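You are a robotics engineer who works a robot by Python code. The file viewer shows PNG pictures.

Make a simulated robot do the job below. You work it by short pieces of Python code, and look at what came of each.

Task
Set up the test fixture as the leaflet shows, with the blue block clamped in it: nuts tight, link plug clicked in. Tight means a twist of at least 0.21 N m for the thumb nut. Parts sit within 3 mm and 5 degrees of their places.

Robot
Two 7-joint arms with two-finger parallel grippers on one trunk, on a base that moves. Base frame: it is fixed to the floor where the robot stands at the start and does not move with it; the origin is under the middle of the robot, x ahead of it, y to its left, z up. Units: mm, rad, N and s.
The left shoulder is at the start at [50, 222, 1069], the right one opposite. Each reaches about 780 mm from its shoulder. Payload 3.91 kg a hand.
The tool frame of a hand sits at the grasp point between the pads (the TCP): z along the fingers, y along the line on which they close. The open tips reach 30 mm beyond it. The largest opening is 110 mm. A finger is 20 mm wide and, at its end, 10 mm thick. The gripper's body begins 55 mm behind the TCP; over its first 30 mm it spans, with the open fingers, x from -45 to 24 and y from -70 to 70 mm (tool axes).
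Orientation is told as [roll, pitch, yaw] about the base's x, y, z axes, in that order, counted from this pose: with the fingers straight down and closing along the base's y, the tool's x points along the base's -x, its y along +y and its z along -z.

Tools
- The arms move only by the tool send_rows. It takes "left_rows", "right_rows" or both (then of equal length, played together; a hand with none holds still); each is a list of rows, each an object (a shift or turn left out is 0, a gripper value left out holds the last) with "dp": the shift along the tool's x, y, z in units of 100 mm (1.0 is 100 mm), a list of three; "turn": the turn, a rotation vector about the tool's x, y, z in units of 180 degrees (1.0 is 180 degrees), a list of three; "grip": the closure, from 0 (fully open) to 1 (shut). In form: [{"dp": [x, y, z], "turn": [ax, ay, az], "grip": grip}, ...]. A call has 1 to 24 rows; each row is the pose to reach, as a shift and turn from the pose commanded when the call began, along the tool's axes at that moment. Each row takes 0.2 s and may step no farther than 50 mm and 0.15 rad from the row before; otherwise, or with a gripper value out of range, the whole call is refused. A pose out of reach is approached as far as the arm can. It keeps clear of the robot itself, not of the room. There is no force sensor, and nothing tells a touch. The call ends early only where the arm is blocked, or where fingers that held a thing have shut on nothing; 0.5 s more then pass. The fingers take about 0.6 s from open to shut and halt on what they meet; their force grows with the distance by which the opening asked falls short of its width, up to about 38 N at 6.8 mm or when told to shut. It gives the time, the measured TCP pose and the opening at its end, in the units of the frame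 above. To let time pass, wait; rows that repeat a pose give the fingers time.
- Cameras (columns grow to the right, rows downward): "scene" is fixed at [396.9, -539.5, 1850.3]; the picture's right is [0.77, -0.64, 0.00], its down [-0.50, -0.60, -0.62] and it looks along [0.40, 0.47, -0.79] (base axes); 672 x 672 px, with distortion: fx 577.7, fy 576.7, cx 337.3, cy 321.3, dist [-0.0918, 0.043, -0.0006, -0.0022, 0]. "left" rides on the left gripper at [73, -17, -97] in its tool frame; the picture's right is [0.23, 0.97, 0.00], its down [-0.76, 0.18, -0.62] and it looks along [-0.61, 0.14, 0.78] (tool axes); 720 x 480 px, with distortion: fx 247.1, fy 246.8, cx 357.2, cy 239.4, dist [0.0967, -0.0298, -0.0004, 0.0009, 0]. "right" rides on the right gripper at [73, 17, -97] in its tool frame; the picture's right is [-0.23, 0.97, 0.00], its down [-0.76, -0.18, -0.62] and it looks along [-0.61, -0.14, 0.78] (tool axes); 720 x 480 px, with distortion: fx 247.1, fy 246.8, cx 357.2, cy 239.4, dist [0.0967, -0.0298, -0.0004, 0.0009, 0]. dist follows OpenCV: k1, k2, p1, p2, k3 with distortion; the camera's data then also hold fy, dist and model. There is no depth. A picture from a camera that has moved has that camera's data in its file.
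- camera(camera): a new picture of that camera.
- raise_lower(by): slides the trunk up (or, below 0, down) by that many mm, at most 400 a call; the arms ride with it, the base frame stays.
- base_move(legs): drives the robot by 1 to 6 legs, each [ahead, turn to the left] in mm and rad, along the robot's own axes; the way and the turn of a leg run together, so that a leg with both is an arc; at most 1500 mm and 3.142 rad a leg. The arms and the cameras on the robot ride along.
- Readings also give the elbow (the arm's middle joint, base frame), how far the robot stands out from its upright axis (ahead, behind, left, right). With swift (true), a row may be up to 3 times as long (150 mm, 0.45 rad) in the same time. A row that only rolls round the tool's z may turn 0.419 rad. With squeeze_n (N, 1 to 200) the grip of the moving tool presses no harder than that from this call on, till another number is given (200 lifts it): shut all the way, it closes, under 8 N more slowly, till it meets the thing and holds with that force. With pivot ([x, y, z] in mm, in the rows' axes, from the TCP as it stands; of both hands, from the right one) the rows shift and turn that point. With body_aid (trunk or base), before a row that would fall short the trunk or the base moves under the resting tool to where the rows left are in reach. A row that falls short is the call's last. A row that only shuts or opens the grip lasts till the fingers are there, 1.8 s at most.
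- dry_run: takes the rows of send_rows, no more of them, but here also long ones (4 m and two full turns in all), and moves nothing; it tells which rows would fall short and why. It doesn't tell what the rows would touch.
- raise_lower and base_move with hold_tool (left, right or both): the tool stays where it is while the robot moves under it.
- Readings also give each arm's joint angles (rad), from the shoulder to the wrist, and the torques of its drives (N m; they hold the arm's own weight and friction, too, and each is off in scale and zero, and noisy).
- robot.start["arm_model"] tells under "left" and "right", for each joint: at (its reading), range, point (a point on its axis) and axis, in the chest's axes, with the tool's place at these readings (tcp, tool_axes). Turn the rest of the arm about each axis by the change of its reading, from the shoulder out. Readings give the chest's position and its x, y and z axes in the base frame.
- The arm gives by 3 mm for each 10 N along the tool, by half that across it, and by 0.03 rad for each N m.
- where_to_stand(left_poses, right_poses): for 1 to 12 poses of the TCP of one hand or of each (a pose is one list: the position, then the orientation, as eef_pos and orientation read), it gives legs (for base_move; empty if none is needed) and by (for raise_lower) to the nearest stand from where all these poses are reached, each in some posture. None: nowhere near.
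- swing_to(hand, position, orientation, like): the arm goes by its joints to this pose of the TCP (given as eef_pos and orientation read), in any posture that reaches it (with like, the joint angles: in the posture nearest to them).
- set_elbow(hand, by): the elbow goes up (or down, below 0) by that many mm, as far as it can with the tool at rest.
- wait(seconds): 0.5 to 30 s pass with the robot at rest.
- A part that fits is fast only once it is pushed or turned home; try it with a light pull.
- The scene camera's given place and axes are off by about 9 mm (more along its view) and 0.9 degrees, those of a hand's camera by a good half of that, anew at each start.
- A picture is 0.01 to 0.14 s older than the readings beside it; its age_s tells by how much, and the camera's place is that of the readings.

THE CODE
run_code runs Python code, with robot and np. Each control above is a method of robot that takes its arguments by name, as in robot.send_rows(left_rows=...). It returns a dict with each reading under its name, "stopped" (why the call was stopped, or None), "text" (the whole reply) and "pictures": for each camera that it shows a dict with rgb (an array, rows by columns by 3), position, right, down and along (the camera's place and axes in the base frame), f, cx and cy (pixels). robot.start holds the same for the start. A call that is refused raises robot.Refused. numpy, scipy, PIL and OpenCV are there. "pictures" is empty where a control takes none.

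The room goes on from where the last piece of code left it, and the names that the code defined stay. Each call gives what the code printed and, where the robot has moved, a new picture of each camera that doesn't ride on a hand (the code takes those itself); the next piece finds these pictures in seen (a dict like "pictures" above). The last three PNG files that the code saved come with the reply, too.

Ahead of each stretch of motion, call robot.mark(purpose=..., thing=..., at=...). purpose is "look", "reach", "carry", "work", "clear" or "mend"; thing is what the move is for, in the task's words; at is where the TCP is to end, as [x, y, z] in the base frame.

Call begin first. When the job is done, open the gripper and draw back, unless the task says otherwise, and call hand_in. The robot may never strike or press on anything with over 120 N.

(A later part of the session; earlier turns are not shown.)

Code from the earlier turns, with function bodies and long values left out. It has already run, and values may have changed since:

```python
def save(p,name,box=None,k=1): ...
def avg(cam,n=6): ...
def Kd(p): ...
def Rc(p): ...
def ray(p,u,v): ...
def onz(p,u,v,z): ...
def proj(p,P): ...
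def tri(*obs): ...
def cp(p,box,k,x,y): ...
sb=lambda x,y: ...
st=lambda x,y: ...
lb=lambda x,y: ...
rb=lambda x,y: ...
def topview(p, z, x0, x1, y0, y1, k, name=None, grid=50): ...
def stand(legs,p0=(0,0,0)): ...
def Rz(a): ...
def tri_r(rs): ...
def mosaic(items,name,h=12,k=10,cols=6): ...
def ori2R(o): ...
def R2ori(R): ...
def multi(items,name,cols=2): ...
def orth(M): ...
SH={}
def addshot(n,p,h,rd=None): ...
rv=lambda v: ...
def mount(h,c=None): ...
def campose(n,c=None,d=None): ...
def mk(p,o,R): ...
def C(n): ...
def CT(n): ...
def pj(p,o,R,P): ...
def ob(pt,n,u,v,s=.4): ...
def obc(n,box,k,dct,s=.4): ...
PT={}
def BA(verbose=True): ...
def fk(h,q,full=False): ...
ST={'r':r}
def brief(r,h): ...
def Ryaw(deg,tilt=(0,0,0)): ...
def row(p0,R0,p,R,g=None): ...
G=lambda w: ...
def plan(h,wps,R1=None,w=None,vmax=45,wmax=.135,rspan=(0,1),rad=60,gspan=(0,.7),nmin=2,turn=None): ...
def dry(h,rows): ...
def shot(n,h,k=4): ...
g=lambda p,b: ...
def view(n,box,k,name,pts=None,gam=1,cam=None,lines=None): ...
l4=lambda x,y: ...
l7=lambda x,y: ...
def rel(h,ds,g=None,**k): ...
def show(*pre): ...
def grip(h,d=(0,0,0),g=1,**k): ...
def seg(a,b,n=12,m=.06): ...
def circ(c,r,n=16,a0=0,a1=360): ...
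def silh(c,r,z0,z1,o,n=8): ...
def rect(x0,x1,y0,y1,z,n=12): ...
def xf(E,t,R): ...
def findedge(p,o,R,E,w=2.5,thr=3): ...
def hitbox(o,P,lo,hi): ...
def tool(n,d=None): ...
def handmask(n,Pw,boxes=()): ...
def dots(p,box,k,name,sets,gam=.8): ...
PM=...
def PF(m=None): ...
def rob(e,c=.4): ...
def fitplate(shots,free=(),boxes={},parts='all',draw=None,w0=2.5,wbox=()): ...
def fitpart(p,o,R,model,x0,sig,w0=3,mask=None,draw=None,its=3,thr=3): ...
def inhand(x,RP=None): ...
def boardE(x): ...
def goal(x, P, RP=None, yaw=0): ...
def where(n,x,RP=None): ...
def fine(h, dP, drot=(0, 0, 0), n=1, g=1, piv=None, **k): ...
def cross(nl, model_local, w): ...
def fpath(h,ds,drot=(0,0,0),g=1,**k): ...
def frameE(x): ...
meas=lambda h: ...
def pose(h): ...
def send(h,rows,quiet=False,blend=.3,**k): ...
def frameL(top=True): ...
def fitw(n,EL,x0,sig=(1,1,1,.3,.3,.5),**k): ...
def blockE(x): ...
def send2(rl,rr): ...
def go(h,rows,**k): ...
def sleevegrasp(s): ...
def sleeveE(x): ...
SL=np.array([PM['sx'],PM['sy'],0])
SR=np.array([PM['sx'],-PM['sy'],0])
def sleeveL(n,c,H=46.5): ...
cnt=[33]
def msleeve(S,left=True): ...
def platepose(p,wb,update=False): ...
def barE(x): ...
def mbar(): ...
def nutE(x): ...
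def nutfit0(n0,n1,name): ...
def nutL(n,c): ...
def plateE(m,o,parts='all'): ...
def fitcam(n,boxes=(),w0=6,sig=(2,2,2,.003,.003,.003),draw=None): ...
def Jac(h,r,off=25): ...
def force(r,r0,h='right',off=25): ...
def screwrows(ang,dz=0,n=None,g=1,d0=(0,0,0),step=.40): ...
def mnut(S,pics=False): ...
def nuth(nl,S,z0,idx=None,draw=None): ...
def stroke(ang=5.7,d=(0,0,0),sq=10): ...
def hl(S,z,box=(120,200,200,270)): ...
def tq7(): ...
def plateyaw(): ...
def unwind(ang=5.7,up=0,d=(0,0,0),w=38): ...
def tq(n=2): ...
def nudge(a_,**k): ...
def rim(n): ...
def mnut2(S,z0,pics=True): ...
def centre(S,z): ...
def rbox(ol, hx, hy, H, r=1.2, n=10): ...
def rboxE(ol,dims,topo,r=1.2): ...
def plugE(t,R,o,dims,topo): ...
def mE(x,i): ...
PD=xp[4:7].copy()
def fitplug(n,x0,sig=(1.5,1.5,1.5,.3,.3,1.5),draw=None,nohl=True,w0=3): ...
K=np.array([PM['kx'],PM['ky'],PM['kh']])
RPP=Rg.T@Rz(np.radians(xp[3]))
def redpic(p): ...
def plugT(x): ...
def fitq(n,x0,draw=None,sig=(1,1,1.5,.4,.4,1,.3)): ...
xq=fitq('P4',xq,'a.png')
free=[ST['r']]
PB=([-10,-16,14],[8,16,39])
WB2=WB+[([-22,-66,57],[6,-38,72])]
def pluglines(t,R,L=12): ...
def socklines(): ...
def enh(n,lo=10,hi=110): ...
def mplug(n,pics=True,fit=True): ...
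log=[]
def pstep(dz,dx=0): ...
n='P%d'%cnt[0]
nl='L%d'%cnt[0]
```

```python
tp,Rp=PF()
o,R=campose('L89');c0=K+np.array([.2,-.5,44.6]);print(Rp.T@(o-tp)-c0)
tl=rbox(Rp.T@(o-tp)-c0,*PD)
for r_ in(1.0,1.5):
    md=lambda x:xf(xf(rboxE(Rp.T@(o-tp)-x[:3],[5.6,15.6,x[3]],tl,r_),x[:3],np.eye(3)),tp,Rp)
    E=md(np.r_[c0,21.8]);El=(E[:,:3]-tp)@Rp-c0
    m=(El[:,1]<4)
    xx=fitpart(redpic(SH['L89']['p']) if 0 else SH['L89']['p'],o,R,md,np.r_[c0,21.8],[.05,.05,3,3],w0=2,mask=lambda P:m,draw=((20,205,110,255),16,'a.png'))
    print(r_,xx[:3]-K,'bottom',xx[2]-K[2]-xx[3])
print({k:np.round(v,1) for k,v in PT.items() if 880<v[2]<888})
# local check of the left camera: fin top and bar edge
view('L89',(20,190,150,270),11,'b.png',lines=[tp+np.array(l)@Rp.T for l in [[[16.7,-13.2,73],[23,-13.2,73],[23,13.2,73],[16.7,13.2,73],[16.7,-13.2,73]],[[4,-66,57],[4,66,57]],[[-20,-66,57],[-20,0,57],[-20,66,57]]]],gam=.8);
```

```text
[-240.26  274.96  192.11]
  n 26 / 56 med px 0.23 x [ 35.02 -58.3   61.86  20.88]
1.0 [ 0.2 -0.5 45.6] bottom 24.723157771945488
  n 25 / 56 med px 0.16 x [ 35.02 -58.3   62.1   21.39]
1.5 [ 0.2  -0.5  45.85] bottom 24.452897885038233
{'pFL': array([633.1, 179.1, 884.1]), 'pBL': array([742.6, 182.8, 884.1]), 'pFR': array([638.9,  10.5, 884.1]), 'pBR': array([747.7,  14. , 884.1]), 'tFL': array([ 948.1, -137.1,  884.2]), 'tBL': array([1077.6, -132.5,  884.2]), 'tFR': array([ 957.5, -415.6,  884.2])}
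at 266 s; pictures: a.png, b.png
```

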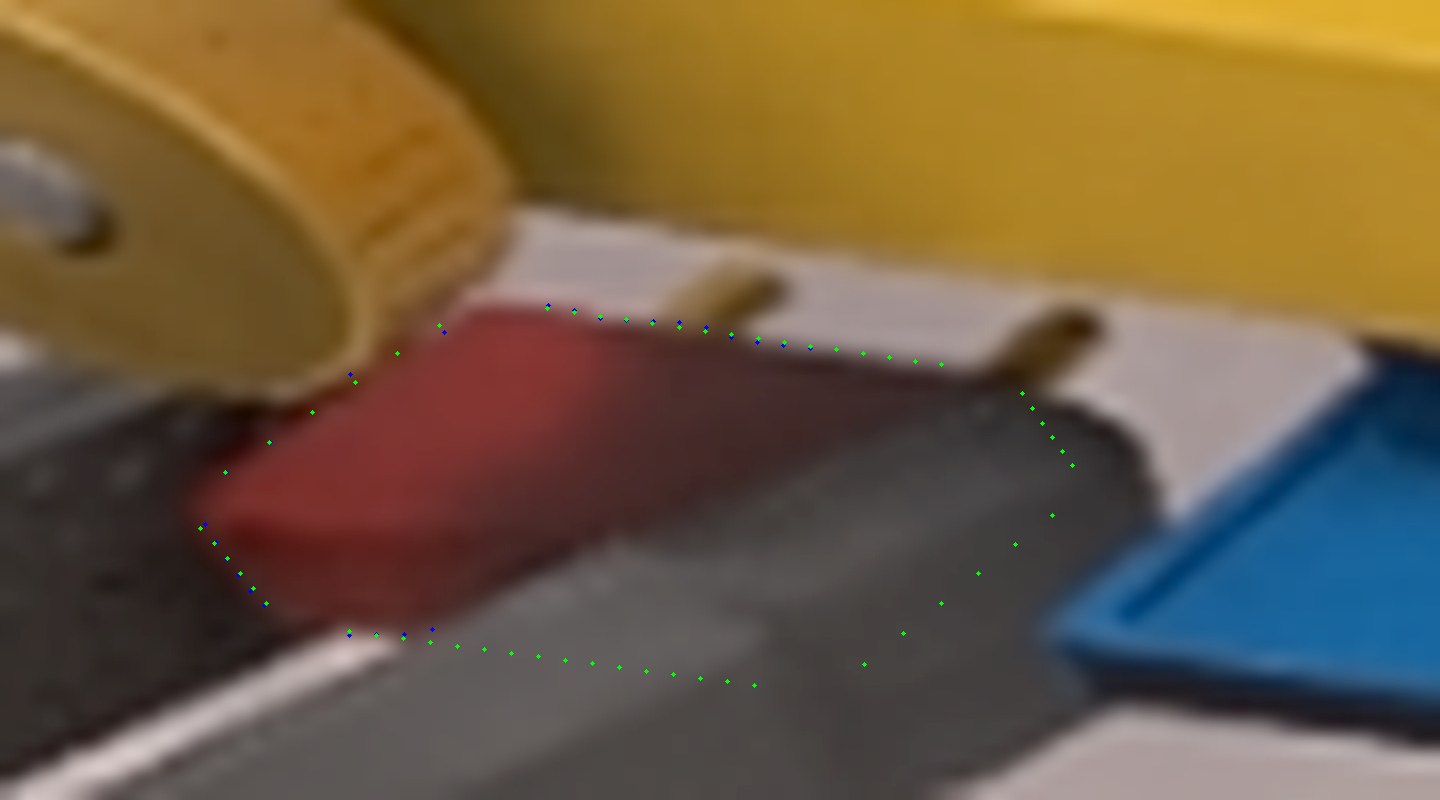

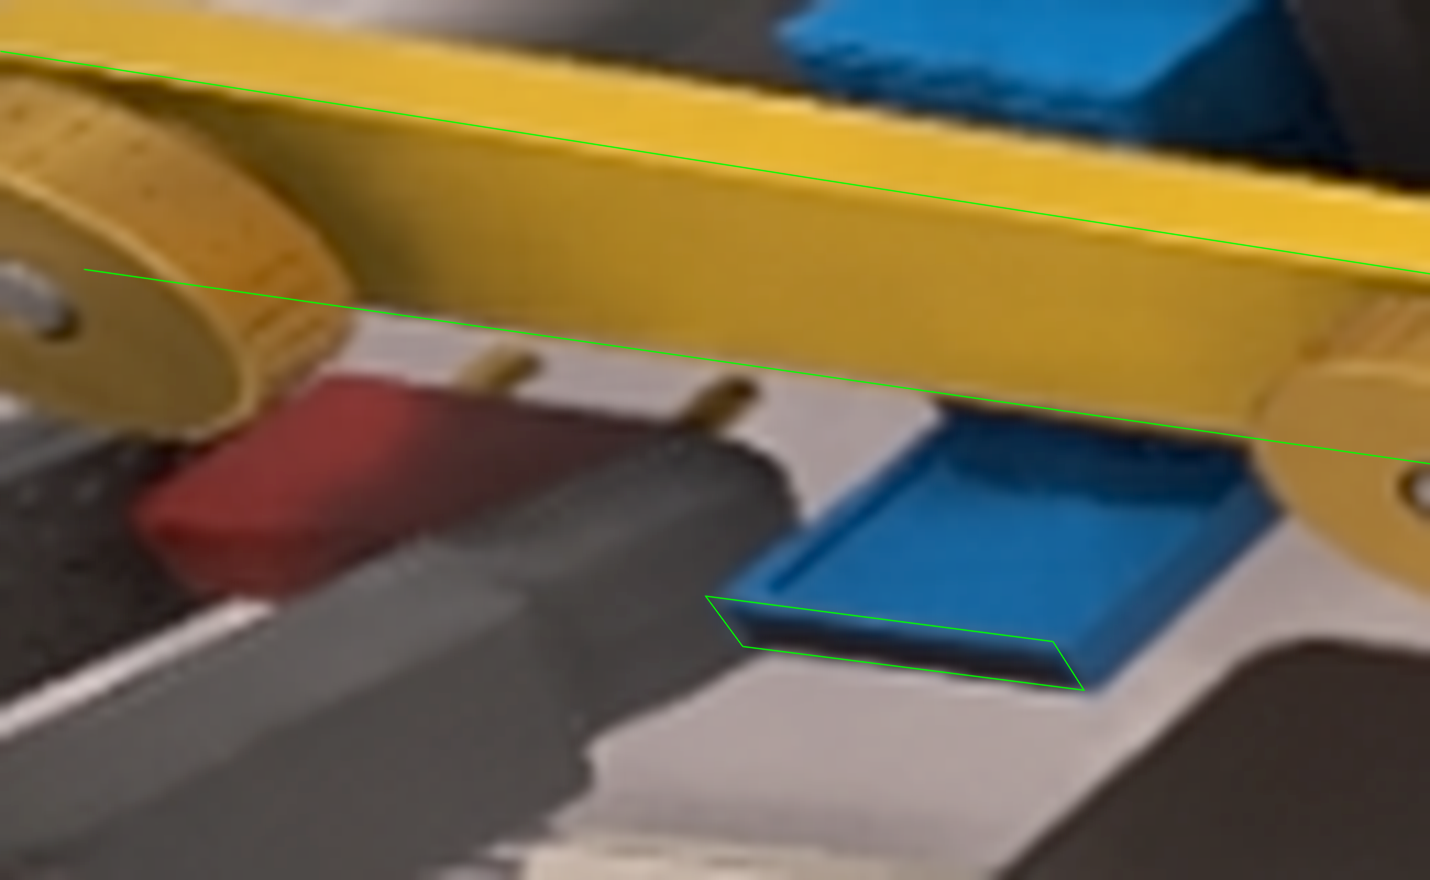

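```python
p0,R0=pose('right');pe=np.array([735,-130,1000.])
robot.mark(purpose='clear',thing='link plug',at=pe.tolist())
rows=[dict(grip=G(37))]+plan('right',[p0+[0,0,60],pe],rad=35)
go('right',rows)
shot('F1','right',16);shot('FL','left',16)
fitplate(['F1'],wbox=WB2+[([28,-74,16],[42,-41,39])]);fitplate(['FL'],wbox=WB2)
u,v=pj(SH['F1']['p'],*campose('F1'),tp+Rp@(K+[0,0,5])).round().astype(int);print(u,v)
save(SH['F1']['p'],'a.png',(max(0,u-130),v-70,u+90,v+130),6)
view('F1',(u-40,v-30,u+40,v+35),16,'b.png',lines=pluglines(tp+Rp@(K+[0,0,21.5]),Rp,0)+socklines()[:2],gam=.6)
save(SH['FL']['p'],'c.png',(0,130,230,300),6)
```

```text
t 268.6 None right [736.2, -129.8, 1001.0] [0.0, 0.251, -3.11] w 36.7 err [1.2 0.2 1. ] [-0.  6.  1.] 
  q [1.29, 1.901, -1.204, 2.473, -1.689, 1.55, 1.527] tq [1.33, 2.53, 4.68, -0.78, -0.31, 0.04, 0.05]
F1 64 med px 0.26 [ 0.25  0.17  0.04 -0.04 -0.31 -0.24]
FL 78 med px 0.2 [-0.19 -0.3   0.4  -0.51  0.11 -0.47]
181 227
at 269 s; pictures: scene, a.png, b.png, c.png
```

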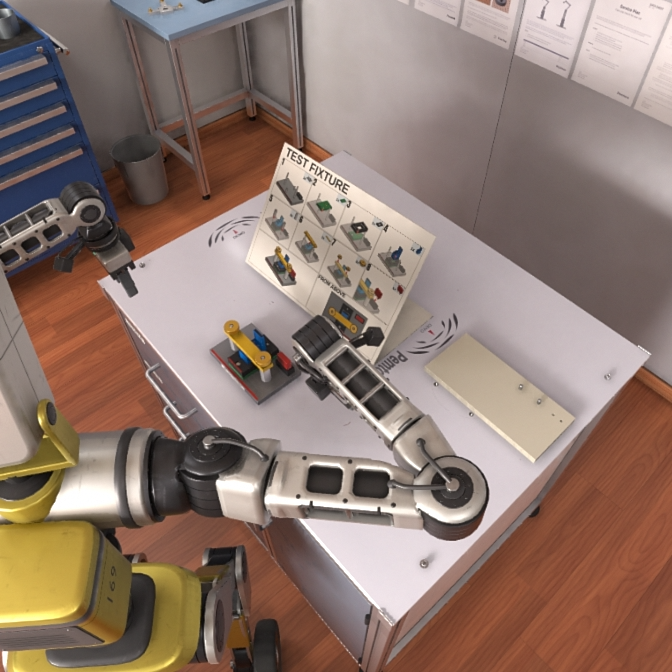

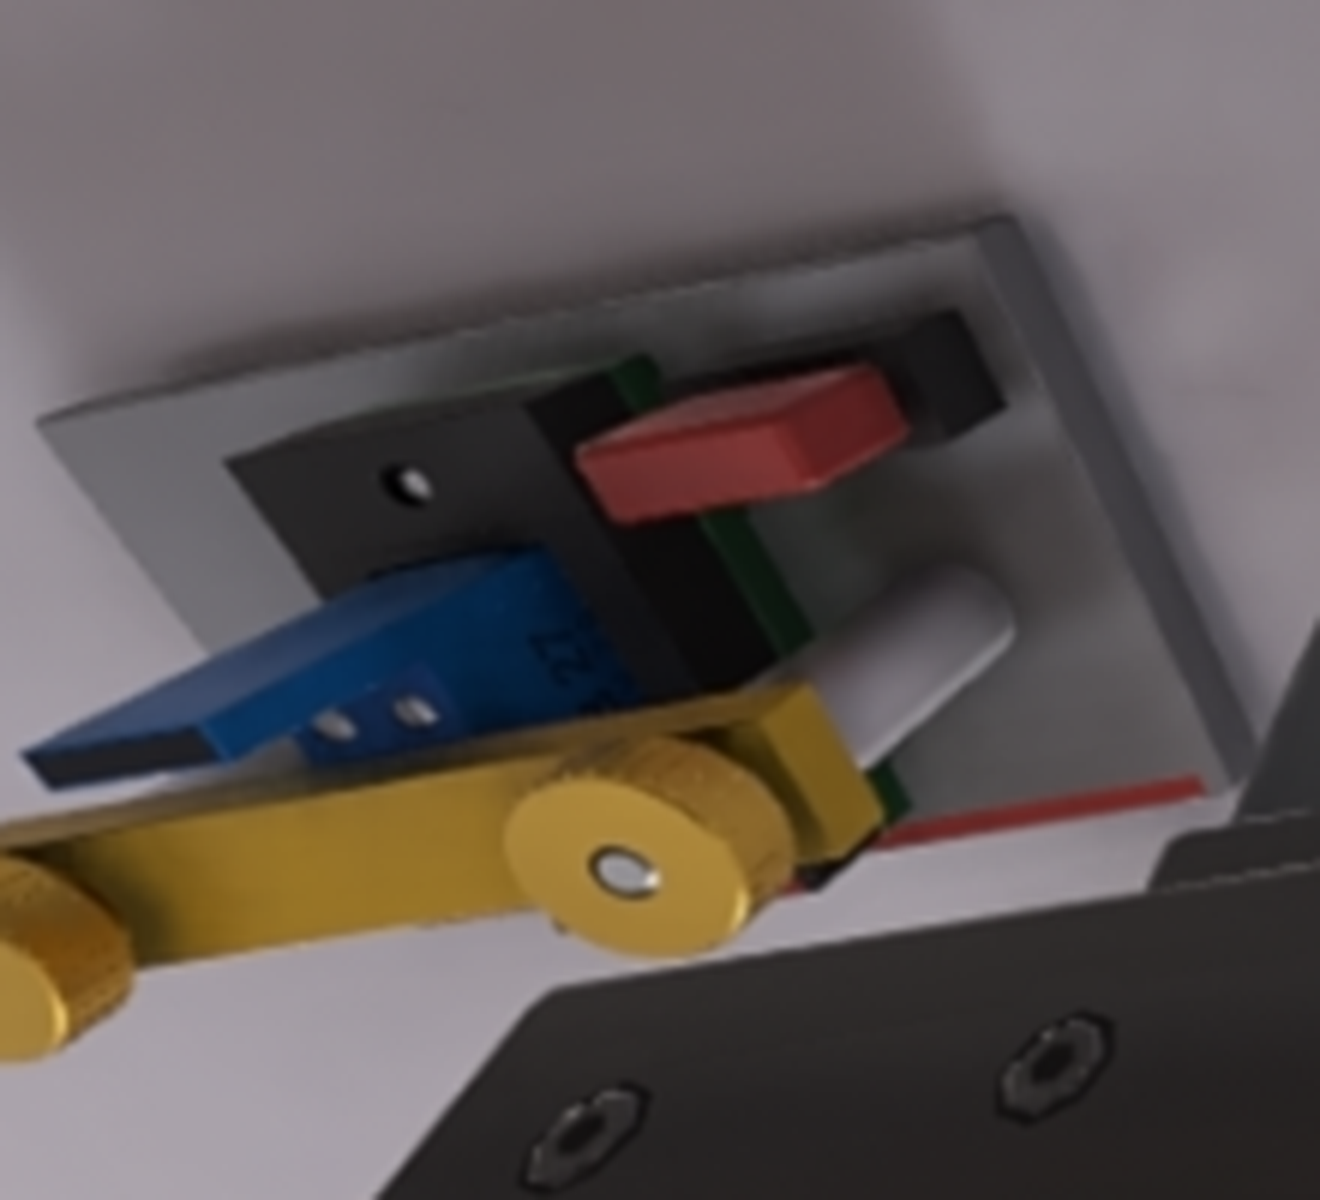

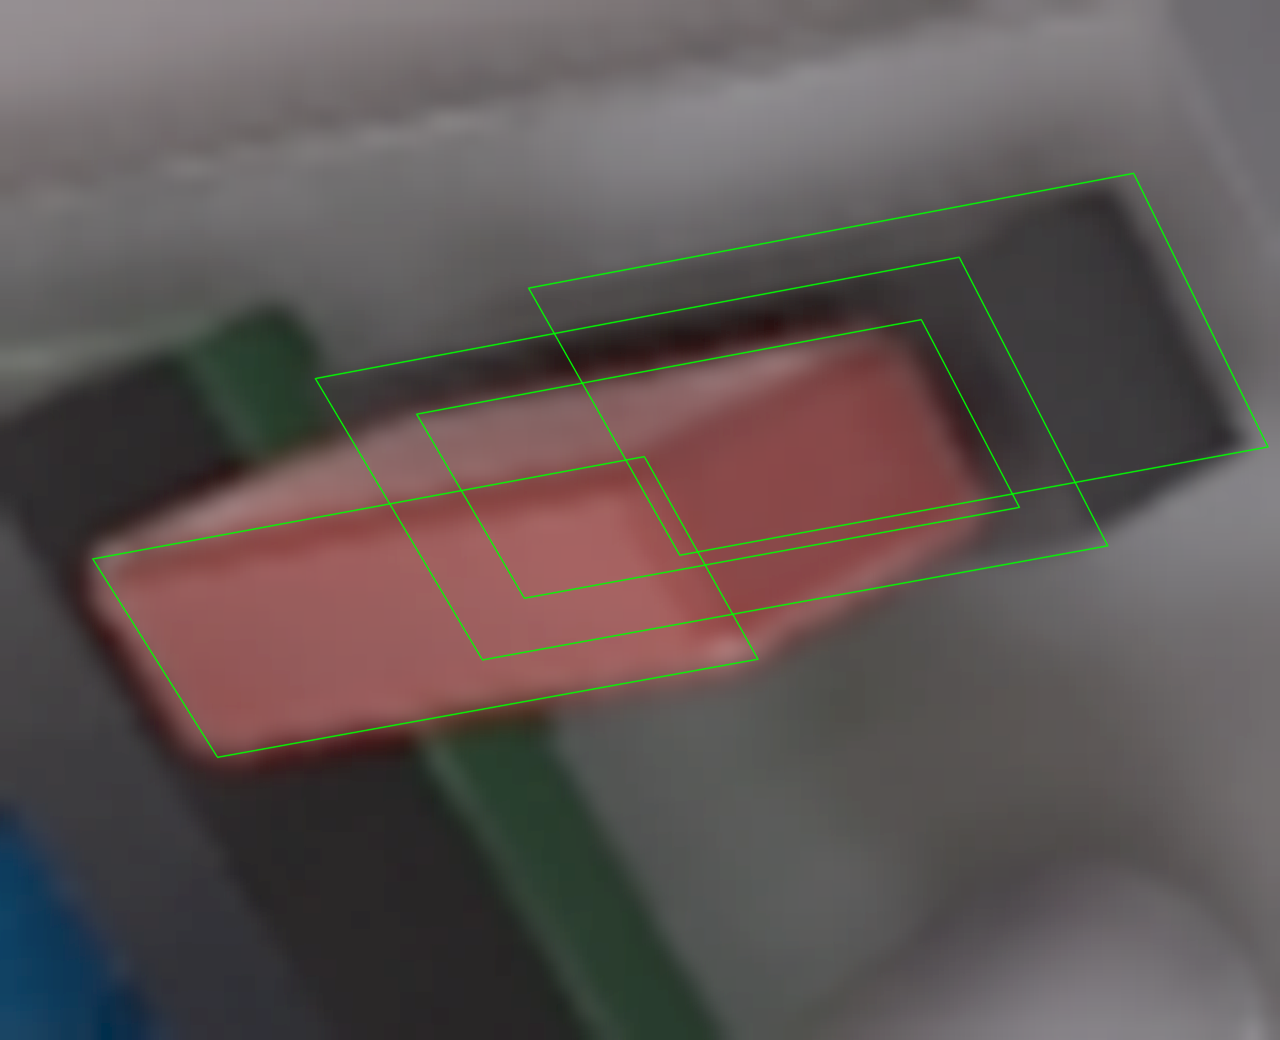

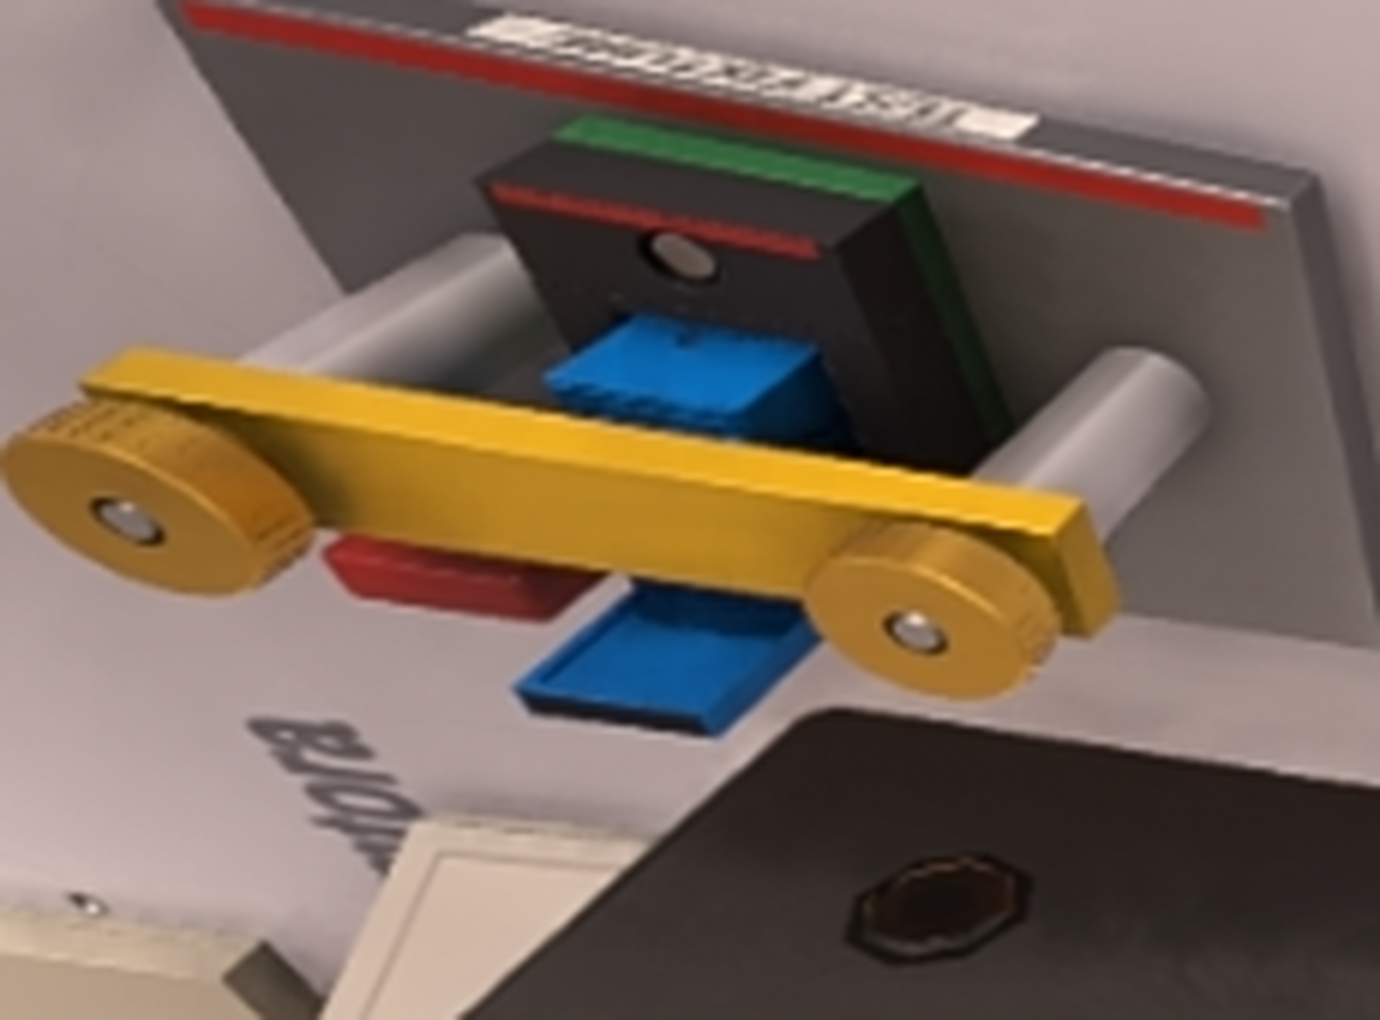

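```python
o,R=campose('F1');a,b=PM['ka'],PM['kb'];h=PM['kh']
E=np.vstack([seg([-a,-b,-h],[a,-b,-h],14),seg([-a,-b,-h],[-a,-b,0],10),seg([a,-b,-h],[a,-b+5,-h],4)])
p=dict(SH['F1']['p']);p['rgb']=np.clip(p['rgb'].astype(float)*2,0,255).astype(np.uint8)
s=fitpart(p,o,R,lambda x:xf(xf(E,K+[x[0],x[1],0],np.eye(3)),tp,Rp),[-.5,.8],[1,1],w0=1.5)
c=K+[s[0],s[1],21.5];tl=rbox(Rp.T@(o-tp)-c,*PD)
md=lambda x:xf(xf(rboxE(Rp.T@(o-tp)-x[:3],[5.6,15.6,x[3]],tl,1.3),x[:3],np.eye(3)),tp,Rp)
xx=fitpart(SH['F1']['p'],o,R,md,np.r_[c,21.5],[.5,.02,3,3],w0=2);print('gap',xx[2]-K[2]-xx[3])
print(nuth('FL',SR,72),nuth('FL',SL,72),nuth('L76',SL,72))
sc=avg('scene');s0=robot.start['pictures']['scene']
multi([(s0,(190,130,600,480),2),(sc,(190,130,600,480),2)],'a.png',2)
multi([(sc,(195,305,315,415),6),(SH['R79']['p'],(0,120,210,310),3.4)],'b.png',2)
```

```text
n 28 / 28 med px 0.09 x [0.2  1.13]
  n 54 / 56 med px 0.3 x [ 35.   -56.67  38.41  22.55]
gap -0.39847628449708594
FL 89 med px 0.24 [-0.13 -0.32  0.33 -0.51  0.16 -0.32]
  n 46 / 60 med px 0.38 x [ -8.02 -52.47  71.72  -0.    -0.    -0.  ]
FL 89 med px 0.24 [-0.13 -0.32  0.33 -0.51  0.16 -0.32]
  n 50 / 60 med px 0.18 x [-8.02 51.88 72.   -0.   -0.   -0.  ]
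L76 90 med px 0.3 [-0.37 -0.16  0.13  0.05  0.36 -0.64]
  n 50 / 60 med px 0.17 x [-8.02 51.88 72.06 -0.   -0.   -0.  ]
71.71981536341683 71.99598091568521 72.05973870117816
at 269 s; pictures: a.png, b.png
```

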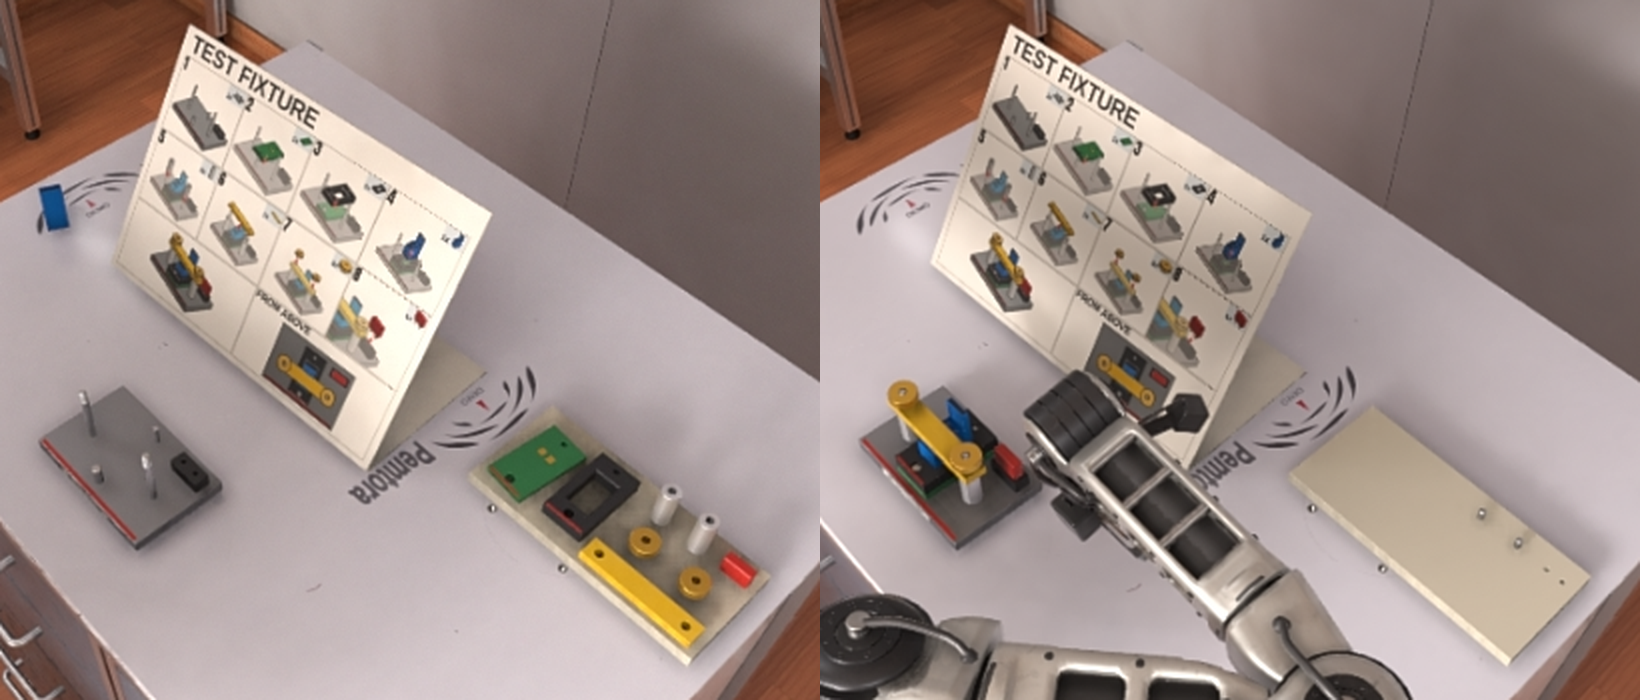

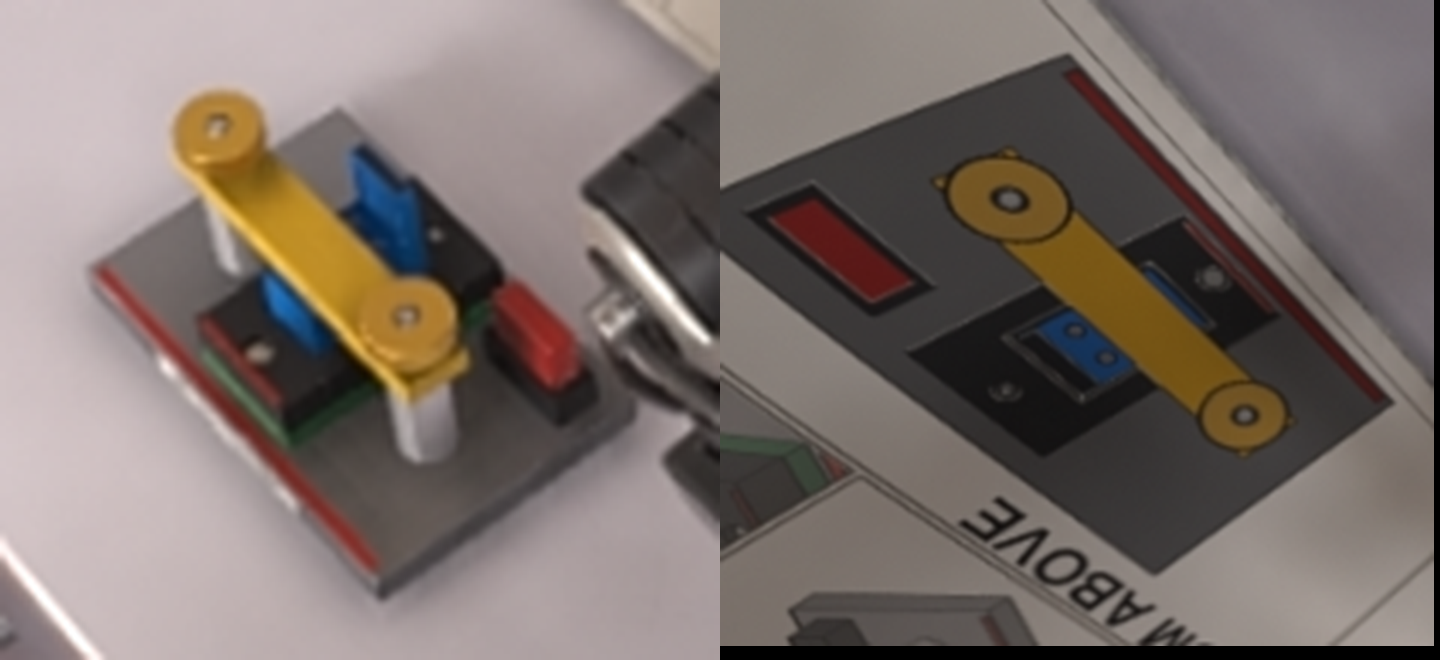

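Request:
hand_in()

```text
Handed in.
```

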